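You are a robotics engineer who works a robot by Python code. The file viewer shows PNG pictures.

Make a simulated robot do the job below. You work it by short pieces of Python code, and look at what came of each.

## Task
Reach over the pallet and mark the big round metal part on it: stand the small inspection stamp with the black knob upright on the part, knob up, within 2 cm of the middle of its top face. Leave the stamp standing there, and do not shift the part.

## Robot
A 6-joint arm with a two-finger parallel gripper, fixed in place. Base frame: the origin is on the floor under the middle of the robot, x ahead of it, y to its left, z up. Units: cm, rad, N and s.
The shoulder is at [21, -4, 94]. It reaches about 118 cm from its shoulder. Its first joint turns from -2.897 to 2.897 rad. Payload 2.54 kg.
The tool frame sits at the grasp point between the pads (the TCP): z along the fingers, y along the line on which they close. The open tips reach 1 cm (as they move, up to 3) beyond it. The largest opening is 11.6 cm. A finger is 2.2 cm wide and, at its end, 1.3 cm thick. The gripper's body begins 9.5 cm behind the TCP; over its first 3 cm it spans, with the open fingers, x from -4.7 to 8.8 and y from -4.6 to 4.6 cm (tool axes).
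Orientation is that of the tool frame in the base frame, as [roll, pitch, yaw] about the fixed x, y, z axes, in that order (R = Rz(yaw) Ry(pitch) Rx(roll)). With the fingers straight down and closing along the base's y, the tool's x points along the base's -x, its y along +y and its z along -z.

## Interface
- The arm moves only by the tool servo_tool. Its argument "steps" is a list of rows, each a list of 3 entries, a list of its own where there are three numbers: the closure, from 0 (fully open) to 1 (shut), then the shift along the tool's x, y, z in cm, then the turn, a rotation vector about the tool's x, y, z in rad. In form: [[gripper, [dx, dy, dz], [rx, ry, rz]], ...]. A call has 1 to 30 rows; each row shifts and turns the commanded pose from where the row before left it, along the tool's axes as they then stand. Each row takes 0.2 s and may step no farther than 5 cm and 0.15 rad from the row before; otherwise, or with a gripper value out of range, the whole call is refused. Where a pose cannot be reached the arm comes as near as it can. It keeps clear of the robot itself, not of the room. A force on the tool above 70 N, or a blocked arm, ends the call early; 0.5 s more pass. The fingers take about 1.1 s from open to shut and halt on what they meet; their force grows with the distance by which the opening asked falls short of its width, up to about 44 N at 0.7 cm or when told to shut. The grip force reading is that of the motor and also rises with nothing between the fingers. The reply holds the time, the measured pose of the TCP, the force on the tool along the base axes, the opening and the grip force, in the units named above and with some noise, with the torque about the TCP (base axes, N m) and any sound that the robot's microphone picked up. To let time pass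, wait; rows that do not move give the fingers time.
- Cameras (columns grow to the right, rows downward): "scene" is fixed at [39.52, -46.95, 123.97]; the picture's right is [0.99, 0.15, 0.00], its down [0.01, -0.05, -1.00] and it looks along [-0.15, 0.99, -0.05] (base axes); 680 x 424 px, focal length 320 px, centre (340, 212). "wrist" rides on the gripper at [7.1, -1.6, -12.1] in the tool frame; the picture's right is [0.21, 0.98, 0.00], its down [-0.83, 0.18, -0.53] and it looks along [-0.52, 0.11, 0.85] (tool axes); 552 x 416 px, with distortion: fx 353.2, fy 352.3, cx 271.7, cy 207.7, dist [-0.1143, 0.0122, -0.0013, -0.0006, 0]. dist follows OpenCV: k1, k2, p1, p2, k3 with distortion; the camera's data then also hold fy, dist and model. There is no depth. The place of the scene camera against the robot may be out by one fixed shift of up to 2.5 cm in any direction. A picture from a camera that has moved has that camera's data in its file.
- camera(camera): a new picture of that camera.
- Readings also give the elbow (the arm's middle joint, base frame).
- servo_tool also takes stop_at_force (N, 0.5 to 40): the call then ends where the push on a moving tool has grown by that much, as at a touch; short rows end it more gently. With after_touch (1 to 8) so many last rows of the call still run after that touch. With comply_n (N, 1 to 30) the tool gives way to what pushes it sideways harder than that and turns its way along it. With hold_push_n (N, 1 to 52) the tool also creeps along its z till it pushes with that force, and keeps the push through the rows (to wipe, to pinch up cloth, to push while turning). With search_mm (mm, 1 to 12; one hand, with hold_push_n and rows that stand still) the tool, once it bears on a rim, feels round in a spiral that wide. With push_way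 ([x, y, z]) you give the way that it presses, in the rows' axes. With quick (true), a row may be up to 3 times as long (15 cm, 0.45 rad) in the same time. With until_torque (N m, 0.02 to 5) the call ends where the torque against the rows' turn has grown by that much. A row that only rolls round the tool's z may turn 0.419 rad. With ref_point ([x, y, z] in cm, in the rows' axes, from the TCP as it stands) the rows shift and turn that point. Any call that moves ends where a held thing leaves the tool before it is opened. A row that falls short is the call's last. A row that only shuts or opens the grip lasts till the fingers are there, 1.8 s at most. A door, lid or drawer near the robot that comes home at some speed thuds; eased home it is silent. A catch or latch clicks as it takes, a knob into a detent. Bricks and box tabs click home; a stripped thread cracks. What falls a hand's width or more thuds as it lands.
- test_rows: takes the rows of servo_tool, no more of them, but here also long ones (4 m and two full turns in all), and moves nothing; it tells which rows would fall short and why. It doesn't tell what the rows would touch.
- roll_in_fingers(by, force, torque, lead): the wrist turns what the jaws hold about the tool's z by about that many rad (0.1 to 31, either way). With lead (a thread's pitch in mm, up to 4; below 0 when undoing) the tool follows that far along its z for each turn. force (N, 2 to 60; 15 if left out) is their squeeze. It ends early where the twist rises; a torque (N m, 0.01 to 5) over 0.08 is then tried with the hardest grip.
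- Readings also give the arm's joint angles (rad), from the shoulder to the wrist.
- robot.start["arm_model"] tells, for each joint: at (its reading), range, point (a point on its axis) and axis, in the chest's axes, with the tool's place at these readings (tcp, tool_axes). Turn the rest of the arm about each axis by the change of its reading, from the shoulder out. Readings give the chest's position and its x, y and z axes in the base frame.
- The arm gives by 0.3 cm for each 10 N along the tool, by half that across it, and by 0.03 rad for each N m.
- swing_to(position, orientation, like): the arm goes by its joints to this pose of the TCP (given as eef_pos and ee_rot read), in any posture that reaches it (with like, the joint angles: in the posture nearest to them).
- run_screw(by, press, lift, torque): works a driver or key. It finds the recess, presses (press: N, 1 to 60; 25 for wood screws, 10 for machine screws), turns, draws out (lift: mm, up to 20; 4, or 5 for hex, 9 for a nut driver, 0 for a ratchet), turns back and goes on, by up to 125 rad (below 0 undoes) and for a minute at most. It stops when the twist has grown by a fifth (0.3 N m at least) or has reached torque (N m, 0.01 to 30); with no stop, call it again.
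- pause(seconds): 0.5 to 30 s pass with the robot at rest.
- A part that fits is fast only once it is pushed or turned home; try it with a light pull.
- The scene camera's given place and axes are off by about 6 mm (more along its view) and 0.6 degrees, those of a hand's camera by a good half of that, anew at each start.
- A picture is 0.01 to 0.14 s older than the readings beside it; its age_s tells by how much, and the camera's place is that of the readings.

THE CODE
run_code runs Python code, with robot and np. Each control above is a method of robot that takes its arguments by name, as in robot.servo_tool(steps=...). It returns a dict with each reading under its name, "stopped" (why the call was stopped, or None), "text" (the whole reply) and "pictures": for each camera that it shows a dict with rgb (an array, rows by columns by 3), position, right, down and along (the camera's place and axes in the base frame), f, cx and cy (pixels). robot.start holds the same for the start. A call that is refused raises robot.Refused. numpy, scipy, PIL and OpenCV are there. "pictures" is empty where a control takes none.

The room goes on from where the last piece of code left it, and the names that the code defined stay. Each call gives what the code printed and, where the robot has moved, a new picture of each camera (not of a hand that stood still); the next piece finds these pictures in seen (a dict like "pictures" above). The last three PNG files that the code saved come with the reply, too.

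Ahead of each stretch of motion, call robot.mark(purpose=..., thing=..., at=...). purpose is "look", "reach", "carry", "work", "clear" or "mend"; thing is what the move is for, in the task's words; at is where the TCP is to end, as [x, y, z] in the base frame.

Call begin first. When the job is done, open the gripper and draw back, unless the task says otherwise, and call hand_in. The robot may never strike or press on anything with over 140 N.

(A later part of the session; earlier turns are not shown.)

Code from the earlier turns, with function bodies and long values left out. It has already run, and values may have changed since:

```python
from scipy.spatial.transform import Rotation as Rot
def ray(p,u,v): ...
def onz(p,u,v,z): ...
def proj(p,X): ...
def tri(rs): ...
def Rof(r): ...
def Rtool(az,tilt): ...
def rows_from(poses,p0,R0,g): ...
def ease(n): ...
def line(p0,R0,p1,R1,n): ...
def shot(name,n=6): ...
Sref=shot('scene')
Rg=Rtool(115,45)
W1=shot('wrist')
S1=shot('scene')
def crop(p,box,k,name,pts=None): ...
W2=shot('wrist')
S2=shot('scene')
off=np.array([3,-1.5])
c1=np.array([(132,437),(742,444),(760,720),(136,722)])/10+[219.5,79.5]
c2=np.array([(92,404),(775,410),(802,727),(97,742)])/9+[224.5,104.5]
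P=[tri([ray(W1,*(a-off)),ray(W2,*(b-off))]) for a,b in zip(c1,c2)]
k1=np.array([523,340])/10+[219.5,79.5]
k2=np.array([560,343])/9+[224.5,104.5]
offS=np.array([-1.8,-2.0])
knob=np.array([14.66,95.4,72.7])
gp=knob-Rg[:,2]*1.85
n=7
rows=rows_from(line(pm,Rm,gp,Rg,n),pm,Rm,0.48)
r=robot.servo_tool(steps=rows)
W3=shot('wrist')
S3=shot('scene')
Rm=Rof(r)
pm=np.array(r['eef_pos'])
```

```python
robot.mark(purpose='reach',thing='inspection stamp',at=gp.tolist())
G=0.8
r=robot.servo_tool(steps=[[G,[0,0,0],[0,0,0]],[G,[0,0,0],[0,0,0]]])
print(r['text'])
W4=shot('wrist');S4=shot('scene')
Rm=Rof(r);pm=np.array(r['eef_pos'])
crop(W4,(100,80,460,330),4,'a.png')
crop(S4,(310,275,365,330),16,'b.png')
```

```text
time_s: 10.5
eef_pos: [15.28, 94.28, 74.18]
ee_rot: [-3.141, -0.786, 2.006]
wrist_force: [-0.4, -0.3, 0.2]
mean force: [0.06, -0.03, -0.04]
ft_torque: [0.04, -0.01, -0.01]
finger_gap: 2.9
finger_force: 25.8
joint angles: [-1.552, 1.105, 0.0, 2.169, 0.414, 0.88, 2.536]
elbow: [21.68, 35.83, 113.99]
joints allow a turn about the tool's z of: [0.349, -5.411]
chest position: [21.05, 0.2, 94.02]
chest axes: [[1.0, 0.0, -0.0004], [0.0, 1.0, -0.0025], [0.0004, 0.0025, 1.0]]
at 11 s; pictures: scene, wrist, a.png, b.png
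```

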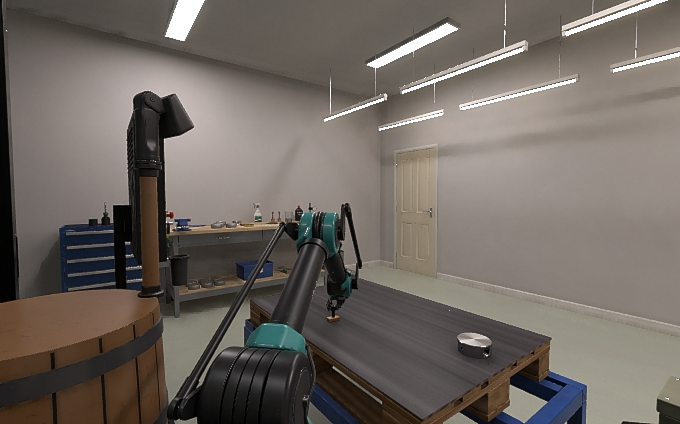

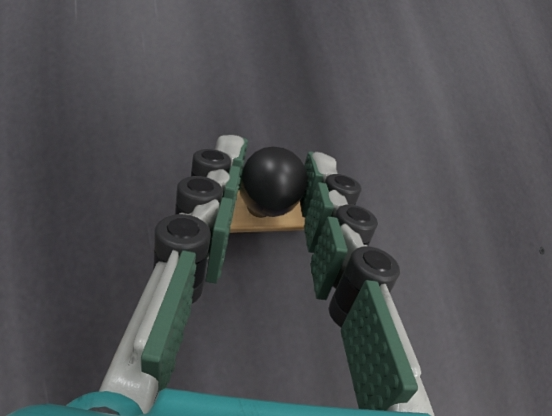

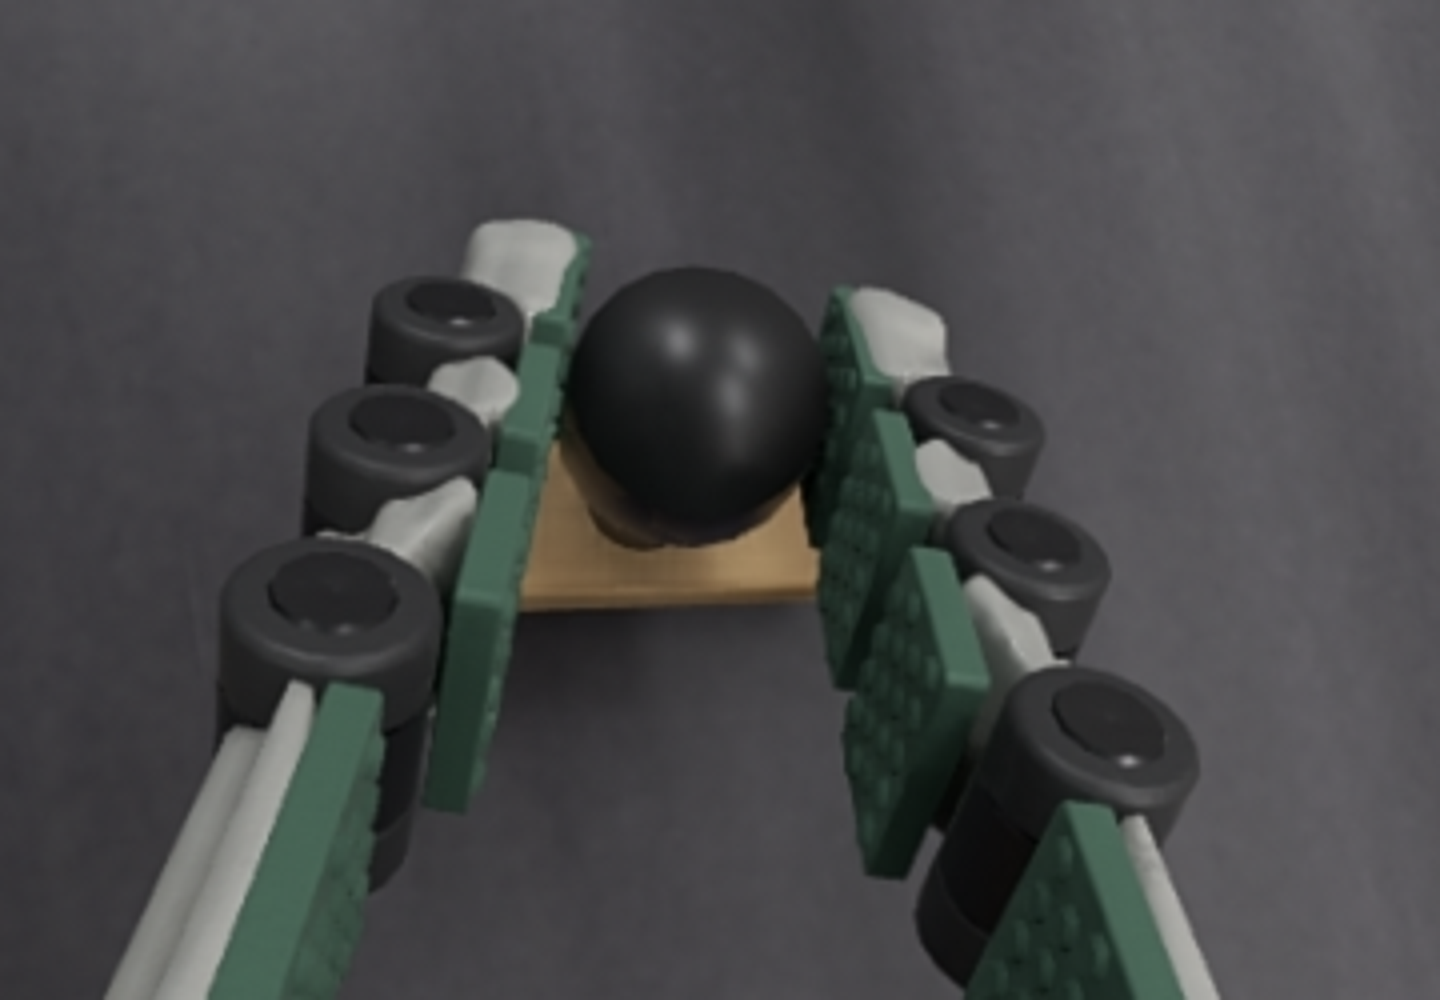

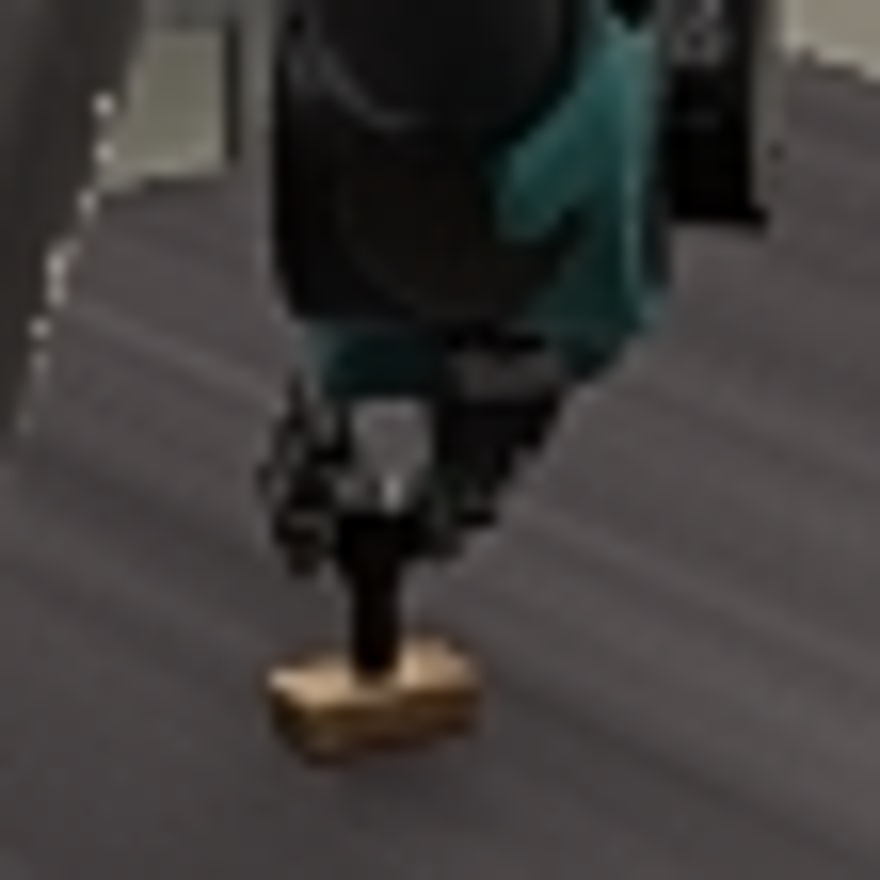

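```python
pg,Rgm=pm.copy(),Rm.copy()
ZP=66.2
th=np.linspace(0,2*np.pi,40)
for h in (4.5,5,5.5): print(onz(Sref,*(np.array([473.6,338.6])-offS),ZP+h))
C=onz(Sref,*(np.array([473.6,338.6])-offS),ZP+4.5)
circ=lambda C,rad:np.array(C)+rad*np.stack([np.cos(th),np.sin(th),0*th],1)
crop(Sref,(445,320,505,370),14,'a.png',proj(Sref,np.vstack([circ(C,6),circ(C-[0,0,4.5],6)]))+offS)
Rp=Rtool(82,45)
koff=Rgm.T@(knob-pg)
hov=C+[0,0,knob[2]-ZP+5]-Rp@koff+np.array([-3,-2.5,0])
from scipy.special import comb
def bez(P,n):
    P=np.array(P,float);k=len(P)-1;t=np.linspace(0,1,500)
    B=sum(comb(k,i)*(t**i*(1-t)**(k-i))[:,None]*P[i] for i in range(k+1))
    L=np.r_[0,np.cumsum(np.linalg.norm(np.diff(B,axis=0),axis=1))]
    return np.stack([np.interp(ease(n)*L[-1],L,B[:,j]) for j in range(3)],1)
n=27
pts=bez([pg,pg+[0,0,8],pg+[0,0,14],hov+[-14,8,4],hov],n)
w=Rot.from_matrix(Rgm.T@Rp).as_rotvec()
us=np.clip((pts[:,0]-pg[0])/(hov[0]-pg[0]),0,1)
rows=rows_from([(p,Rgm@Rot.from_rotvec(w*u).as_matrix()) for p,u in zip(pts,us)],pg,Rgm,G)
print(pts.round(1),max(np.linalg.norm(q[1]) for q in rows))
print(robot.test_rows(steps=rows)['text'])
```

```text
[71.34743767 76.04605773 70.7       ]
[71.04870069 74.89159876 71.2       ]
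[70.74996371 73.7371398  71.7       ]
[[15.3 94.3 74.4]
 [15.3 94.3 75. ]
 [15.3 94.3 76.1]
 [15.5 94.2 77.6]
 [16.  94.  79.3]
 [17.2 93.6 81.1]
 [19.2 92.8 82.6]
 [21.6 91.9 83.8]
 [24.4 90.9 84.6]
 [27.5 89.7 85.3]
 [30.7 88.5 85.7]
 [34.1 87.2 86. ]
 [37.5 85.8 86.2]
 [40.9 84.5 86.3]
 [44.4 83.1 86.3]
 [47.7 81.7 86.2]
 [50.9 80.4 86.1]
 [54.  79.1 85.9]
 [56.8 77.8 85.6]
 [59.4 76.7 85.3]
 [61.7 75.6 85. ]
 [63.7 74.7 84.7]
 [65.3 73.8 84.4]
 [66.6 73.2 84.1]
 [67.5 72.7 83.9]
 [68.1 72.4 83.7]
 [68.3 72.3 83.7]] 3.718153886010235
every row is in reach
at 11 s; pictures: scene, wrist, a.png
```

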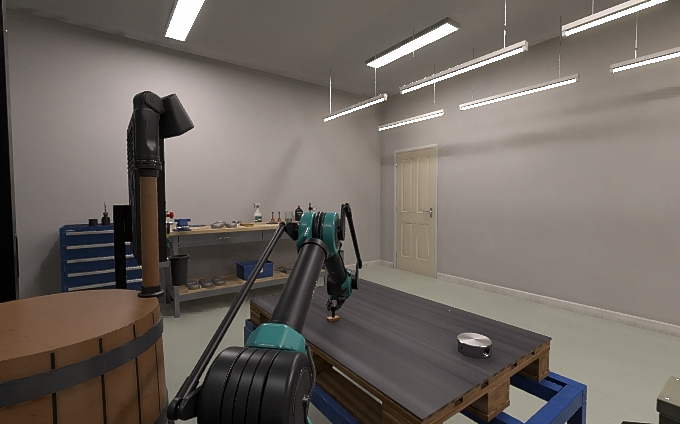

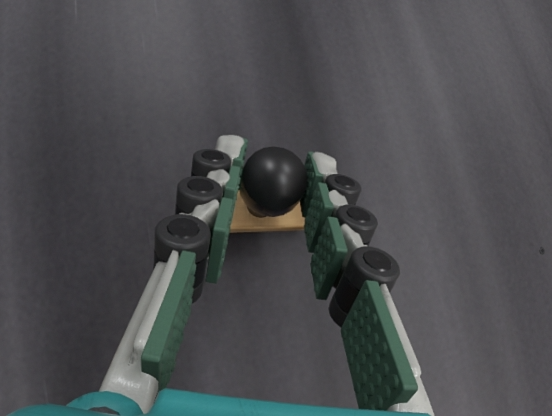

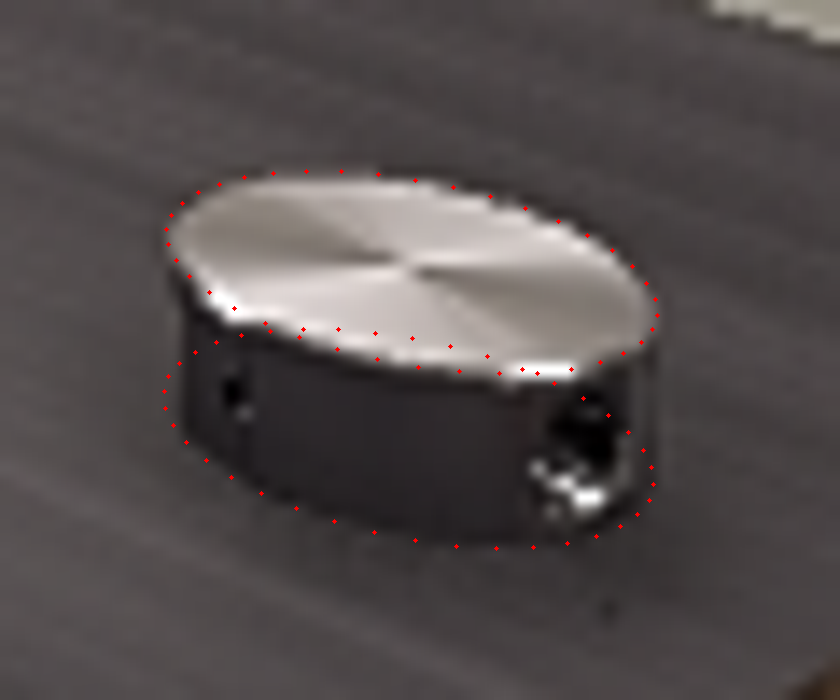

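```python
robot.mark(purpose='carry',thing='inspection stamp',at=hov.tolist())
r=robot.servo_tool(steps=rows)
print(hov,r['text'])
W5=shot('wrist');S5=shot('scene')
Rm=Rof(r);pm=np.array(r['eef_pos'])
crop(W5,(100,60,460,330),4,'a.png',proj(W5,np.vstack([circ(C,6),C]))+off)
crop(S5,(425,285,515,370),10,'b.png')
```

```text
[68.2578337  72.26997565 83.68080575] time_s: 16.3
eef_pos: [68.13, 72.28, 83.56]
ee_rot: [3.141, -0.786, 1.432]
wrist_force: [0.9, 0.1, -0.5]
ft_torque: [0.0, 0.02, -0.02]
finger_gap: 2.9
finger_force: 25.5
joint angles: [-0.923, 0.81, 0.0, 2.213, 0.456, 0.902, 2.473]
elbow: [40.73, 21.48, 124.63]
joints allow a turn about the tool's z of: [0.524, -5.411]
chest position: [21.09, 0.13, 94.01]
chest axes: [[1.0, 0.0, -0.0008], [0.0, 1.0, -0.0017], [0.0008, 0.0017, 1.0]]
at 16 s; pictures: scene, wrist, a.png, b.png
```

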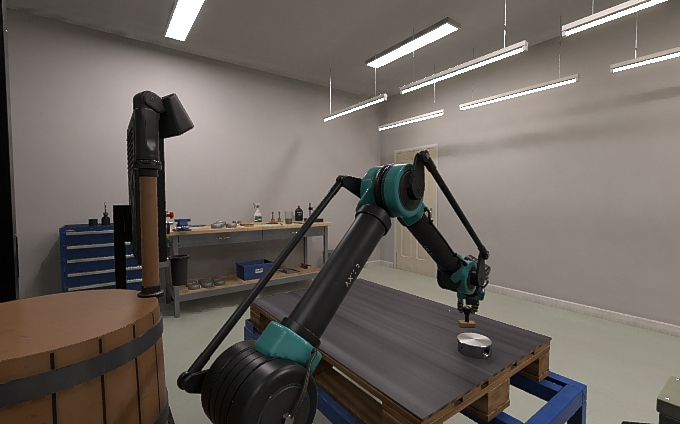

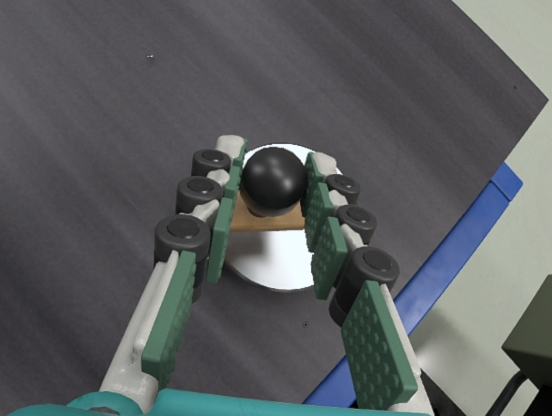

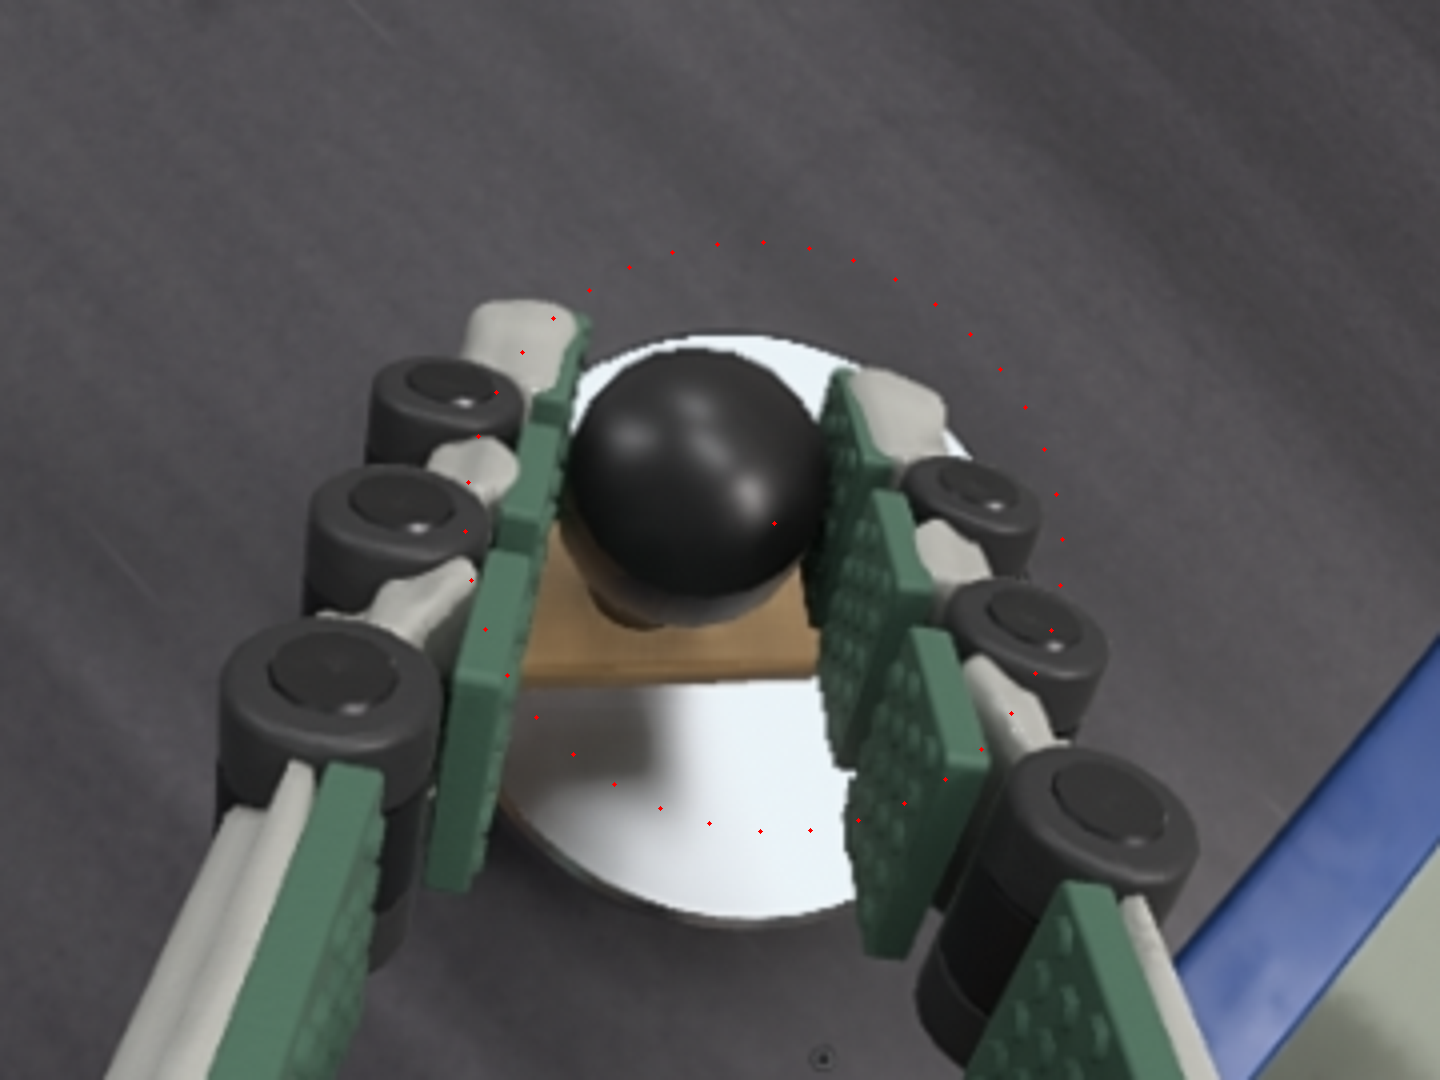

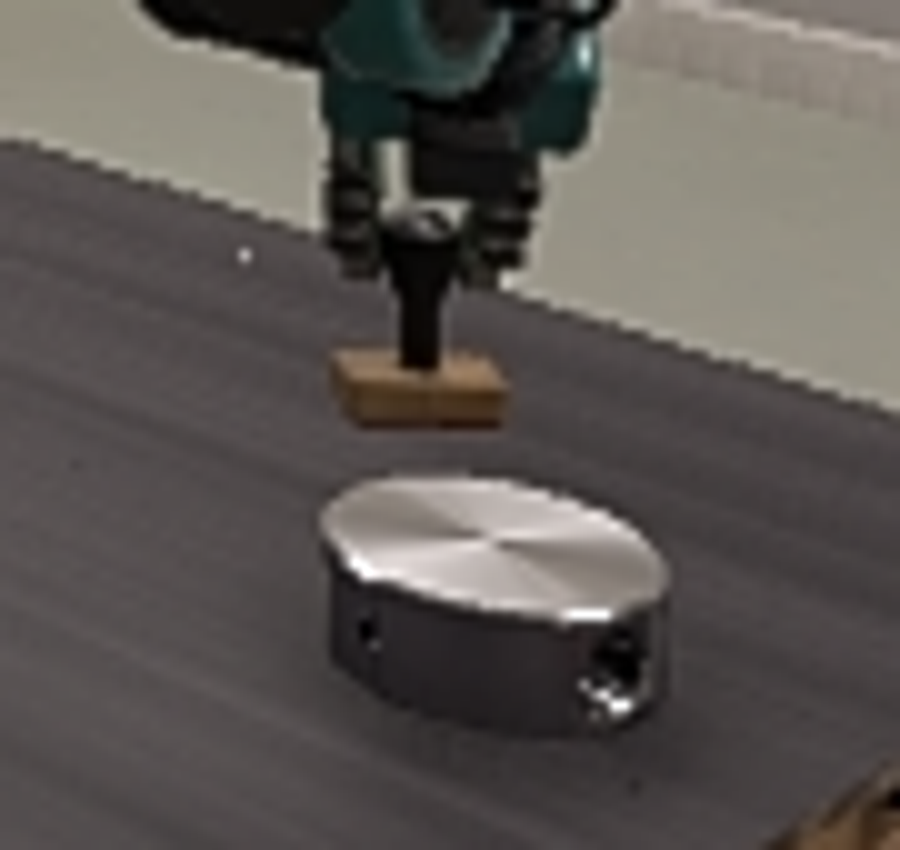

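```python
rim=np.array([(585,377),(620,356),(670,340),(730,334),(790,341),(850,364),(950,430),(968,455),(850,903),(800,915),(750,918),(700,913),(650,900),(600,878),(550,843),(515,805)])/4+[99.5,59.5]
def fitc(p,uv,z):
    Q=np.array([onz(p,*(a-off),z)[:2] for a in uv])
    sol=np.linalg.lstsq(np.c_[2*Q,np.ones(len(Q))],(Q**2).sum(1),rcond=None)[0]
    rad=np.sqrt(sol[2]+sol[:2]@sol[:2]);return sol[:2],rad,np.std(np.linalg.norm(Q-sol[:2],axis=1))
for z in (70,70.7,71.4): print(z,fitc(W5,rim,z))
kn=pm+Rm@koff
print('knob',kn,proj(S5,[kn,kn-[0,0,4.5]]))
offS2=np.array([421/10+424.5,370/10+284.5])-proj(S5,kn-[0,0,4.5])[0]
print(offS2)
c,_,_=fitc(W5,rim,70.7)
d=np.r_[c,70.7]-W5['position']
print(tri([(W5['position'],d/np.linalg.norm(d)),ray(S5,*(np.array([473.6,338.6])-offS2))]))
```

```text
70 (array([70.9972601 , 74.33089153]), np.float64(5.913765342524446), np.float64(0.030066859465080847))
70.7 (array([70.86680941, 74.1912828 ]), np.float64(5.760615666618066), np.float64(0.02928821345599717))
71.4 (array([70.73635872, 74.05167406]), np.float64(5.607465990711188), np.float64(0.028509567446914418))
knob [68.21981741 73.55691523 82.07992556] [[468.76736003 312.42219462]
 [468.53935937 324.55972284]]
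[-1.93935937 -3.05972284]
(array([70.83954613, 74.09223819, 71.1507943 ]), [np.float64(0.05685331052826184), np.float64(0.05685331052825023)])
at 16 s; pictures: none, as the robot has not moved
```

```python
C=np.array([70.85,74.1,71.15])
place=C+[0,0,6.45]-Rp@koff
ab=place+[0,0,1.1]
t=np.array([.06,.16,.29,.43,.57,.70,.81,.90,.96,1.0])[:,None]
ctrl=np.r_[ab[:2],pm[2]-1.0]
pts=list((1-t)**2*pm+2*t*(1-t)*ctrl+t**2*ab)+[ab-[0,0,0.12*i] for i in range(1,20)]
rows=rows_from([(p,Rp) for p in pts],pm,Rm,G)
robot.mark(purpose='carry',thing='inspection stamp',at=place.tolist())
r=robot.servo_tool(steps=rows,stop_at_force=3)
print(place,r['text'])
W6=shot('wrist');S6=shot('scene')
Rm=Rof(r);pm=np.array(r['eef_pos'])
crop(W6,(100,60,460,330),4,'a.png',proj(W6,np.vstack([circ(C,5.66),C]))+off)
crop(S6,(425,285,515,370),10,'b.png')
```

```text
[70.76039604 72.82391793 79.08080575] time_s: 22.1
eef_pos: [70.65, 72.72, 78.63]
ee_rot: [3.141, -0.786, 1.433]
wrist_force: [0.8, 0.8, 1.0]
ft_torque: [0.03, -0.07, 0.0]
finger_gap: 2.9
finger_force: 25.3
joint angles: [-0.899, 0.915, 0.0, 2.257, 0.473, 0.913, 2.443]
elbow: [42.97, 23.57, 121.06]
joints allow a turn about the tool's z of: [0.524, -5.411]
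chest position: [21.09, 0.13, 94.01]
chest axes: [[1.0, 0.0, -0.0008], [0.0, 1.0, -0.0017], [0.0008, 0.0017, 1.0]]
stopped in row 26: the force on the tool changed by as much as was asked; the commanded pose now lies on the row's line, as far along as the tool got
at 22 s; pictures: scene, wrist, a.png, b.png
```

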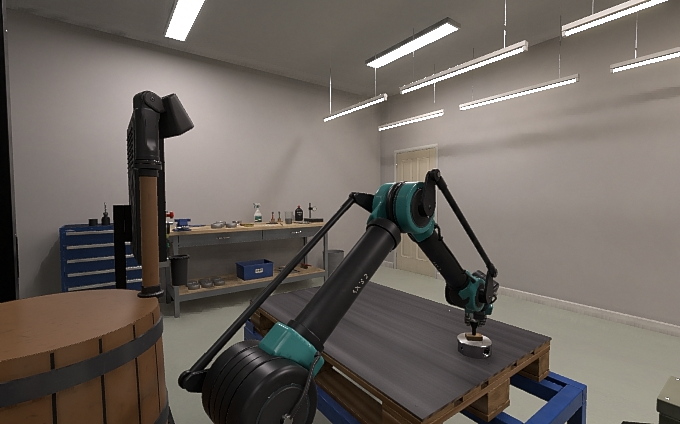

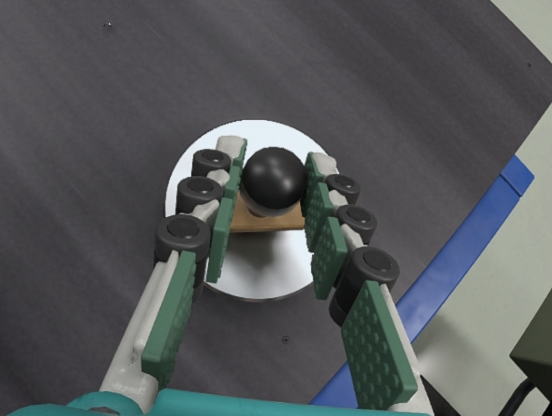

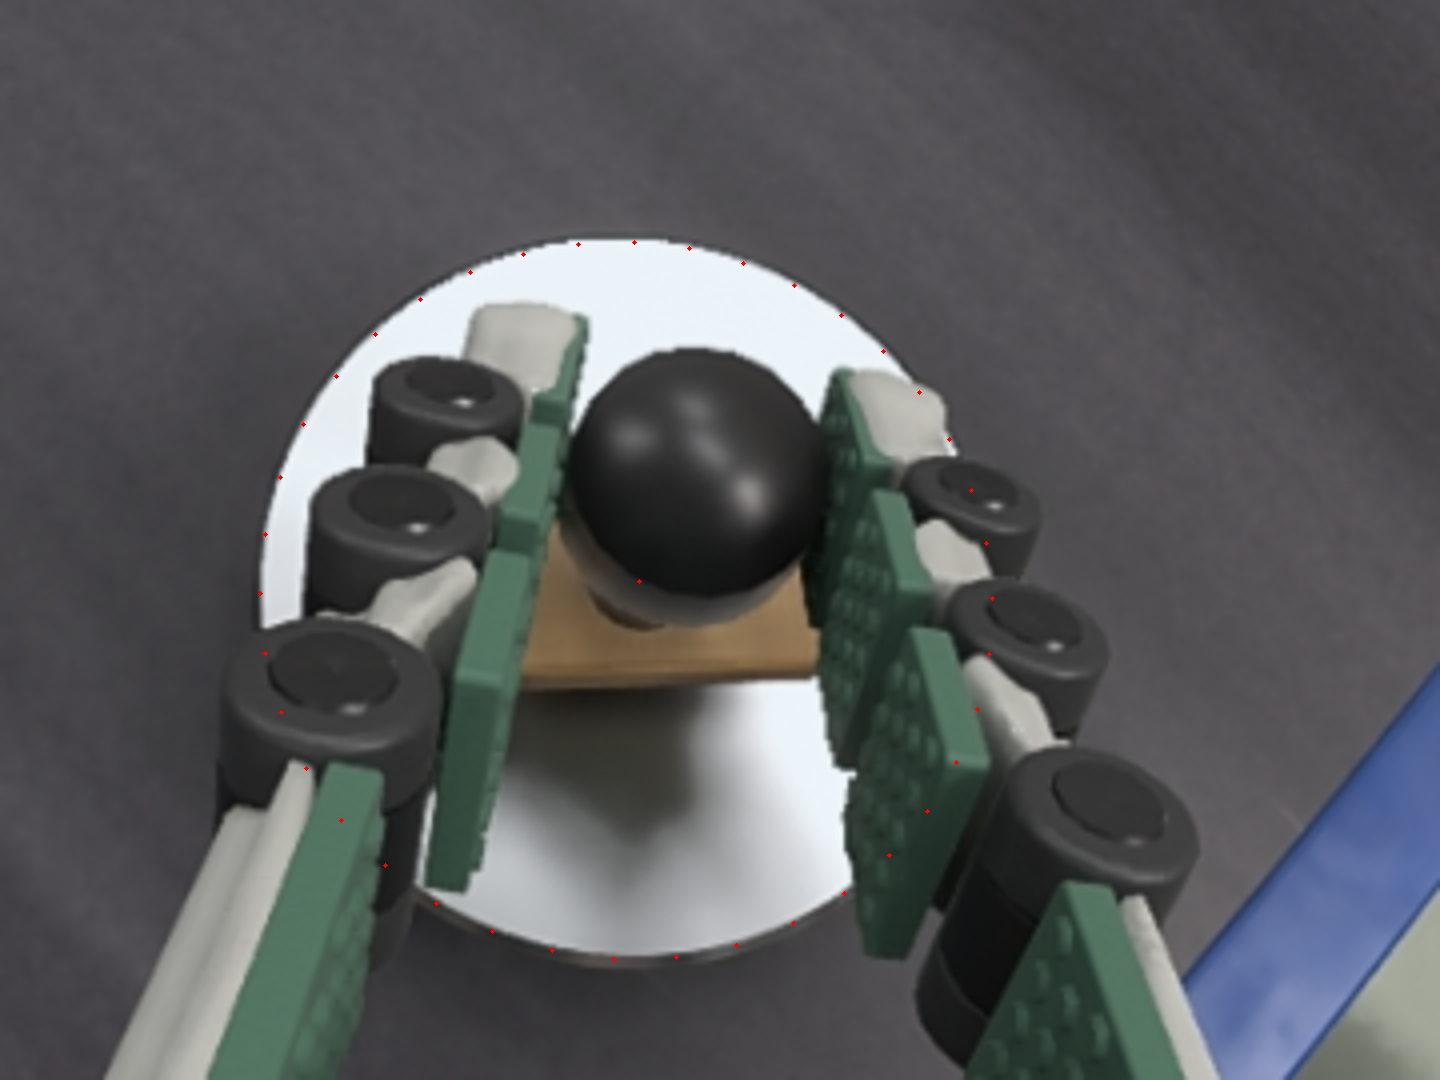

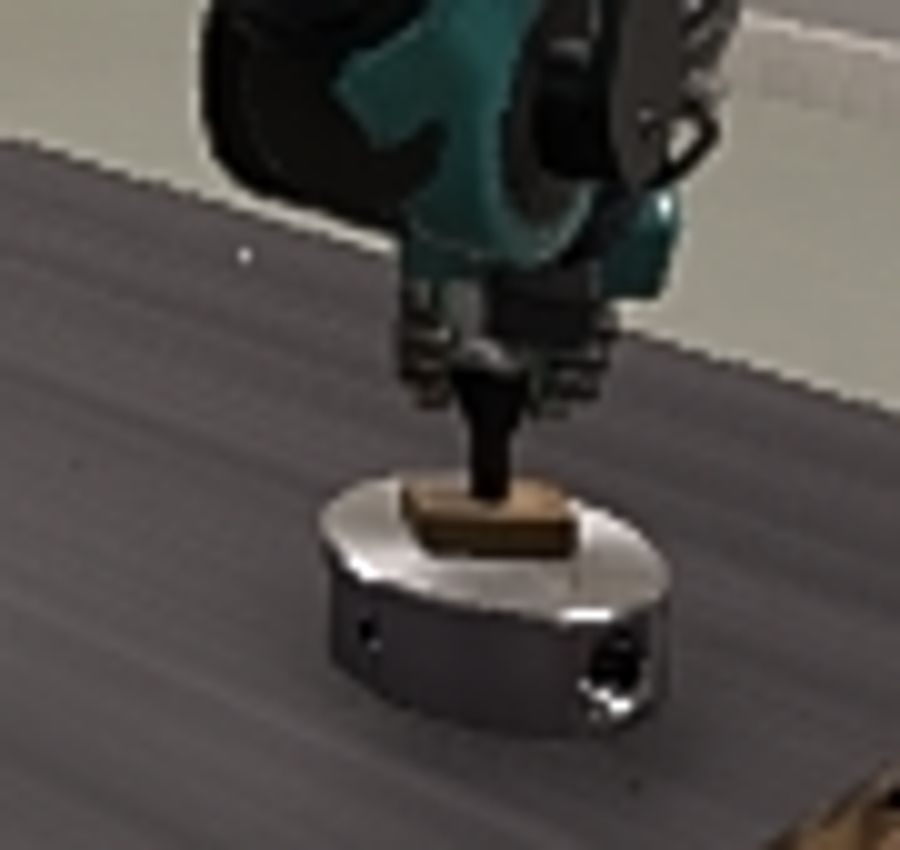

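```python
back=pm-Rm[:,2]*15+[0,0,3]
robot.mark(purpose='clear',thing='inspection stamp',at=back.tolist())
r=robot.servo_tool(steps=[[0.70,[0,0,0],[0,0,0]],[0.45,[0,0,0],[0,0,0]]])
print(r['finger_gap'],r['stopped'])
if r['finger_gap']>5:
    pm2,Rm2=np.array(r['eef_pos']),Rof(r)
    n=11
    r=robot.servo_tool(steps=rows_from(line(pm2,Rm2,back,Rm2,n),pm2,Rm2,np.clip(np.linspace(0.38,-0.3,n),0,1)))
print(r['text'])
W7=shot('wrist');S7=shot('scene')
crop(W7,(170,60,350,230),6,'a.png')
crop(S7,(425,285,515,370),10,'b.png')
crop(Sref,(425,285,515,370),10,'c.png')
```

```text
6.35 None
time_s: 26.3
eef_pos: [69.23, 62.15, 92.22]
ee_rot: [-3.14, -0.787, 1.43]
wrist_force: [0.0, 1.3, 0.5]
ft_torque: [-0.02, 0.0, 0.02]
finger_gap: 11.59
finger_force: 0.1
joint angles: [-0.819, 0.572, 0.0, 2.157, 0.524, 0.951, 2.358]
elbow: [37.44, 13.34, 131.38]
joints allow a turn about the tool's z of: [0.524, -5.236]
chest position: [21.05, 0.15, 93.92]
chest axes: [[1.0, 0.0, -0.0008], [0.0, 1.0, -0.0013], [0.0008, 0.0013, 1.0]]
at 26 s; pictures: scene, wrist, a.png, b.png, c.png
```

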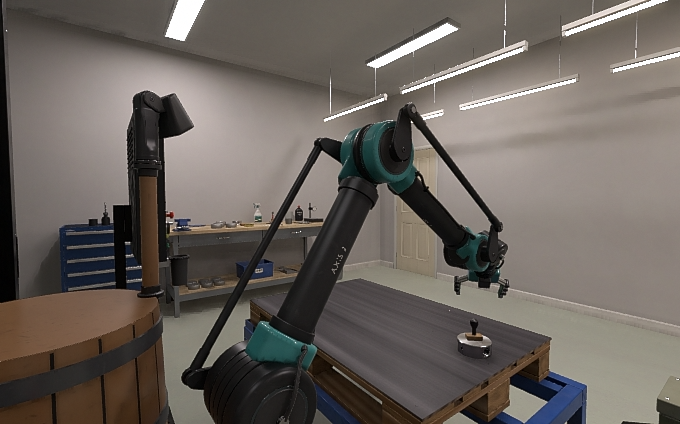

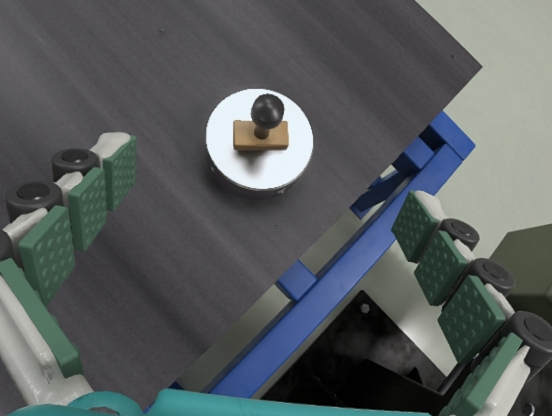

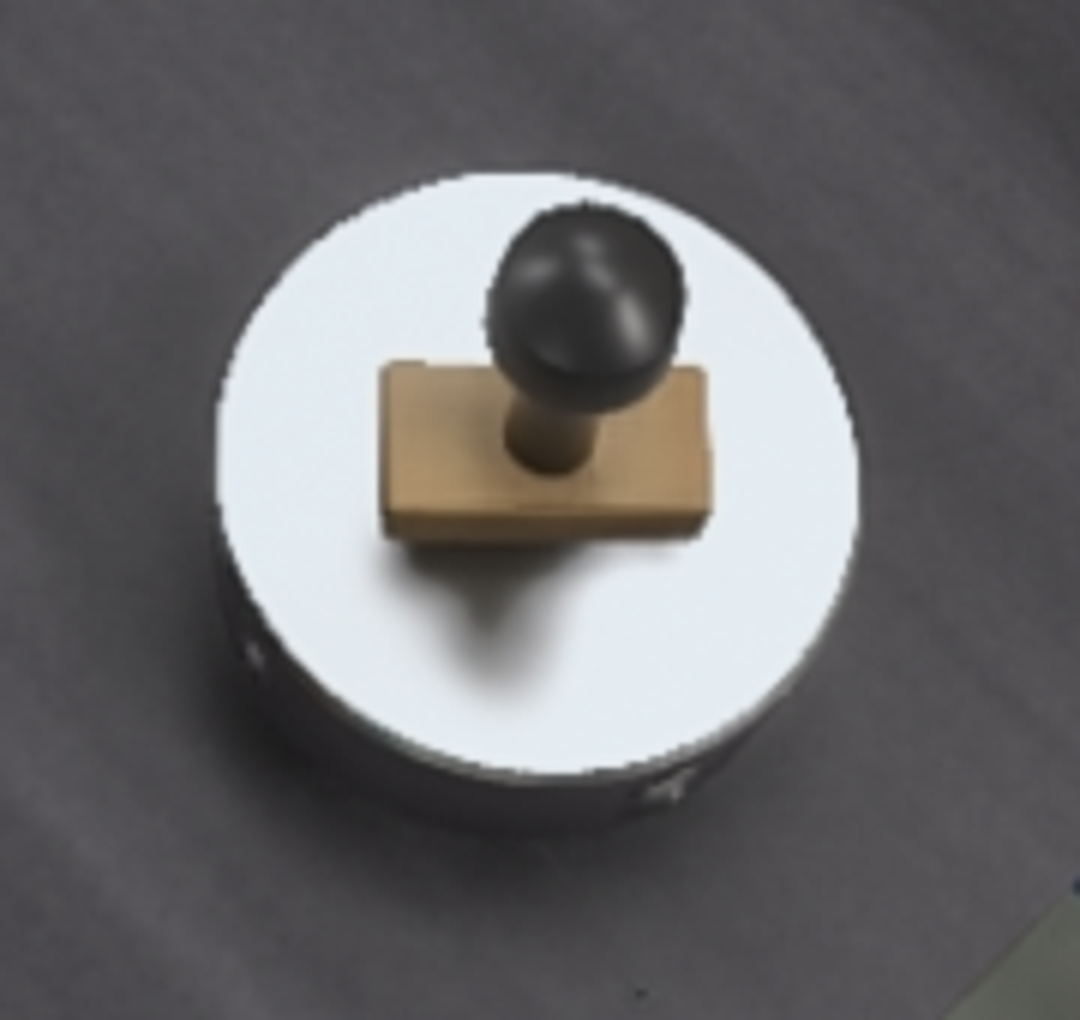

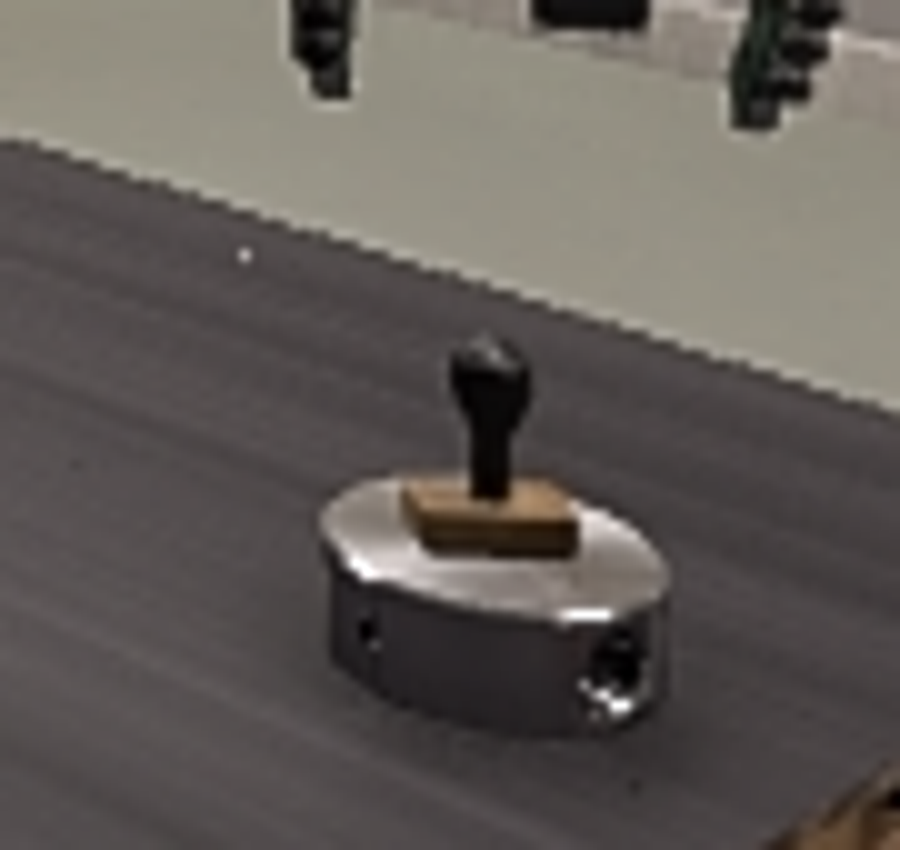

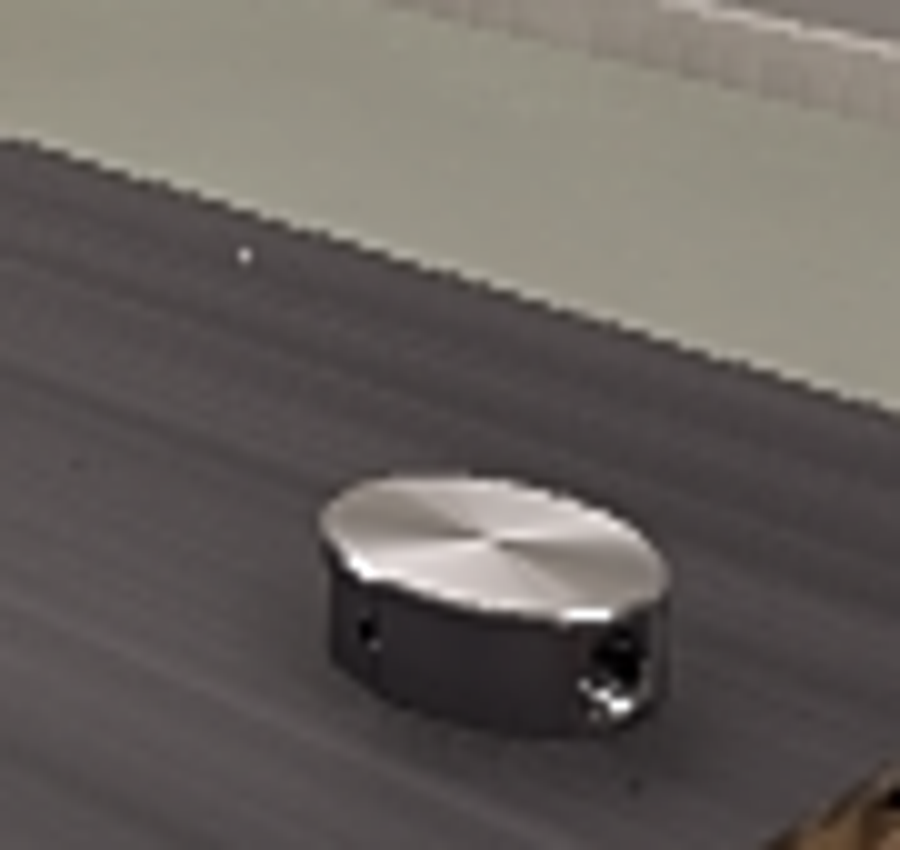

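```python
rim=np.array([(525,172),(330,228),(217,440),(280,655),(545,772),(760,692),(860,490),(770,275)])/6+[169.5,59.5]
c,rad,e=fitc(W7,rim,70.9)
b=np.mean([onz(W7,*(a-off),72.7) for a in np.array([(382,362),(707,365),(712,512),(383,512)])/6+[169.5,59.5]],0)
print(c,rad,e,b,np.linalg.norm(b[:2]-c))
```

```text
[70.62679238 74.14461199] 5.7532057635660525 0.06331812094256382 [70.54809676 73.78513586 72.7       ] 0.36798924839418756
at 26 s; pictures: none, as the robot has not moved
```

Request:
hand_in()

```text
Handed in.
```

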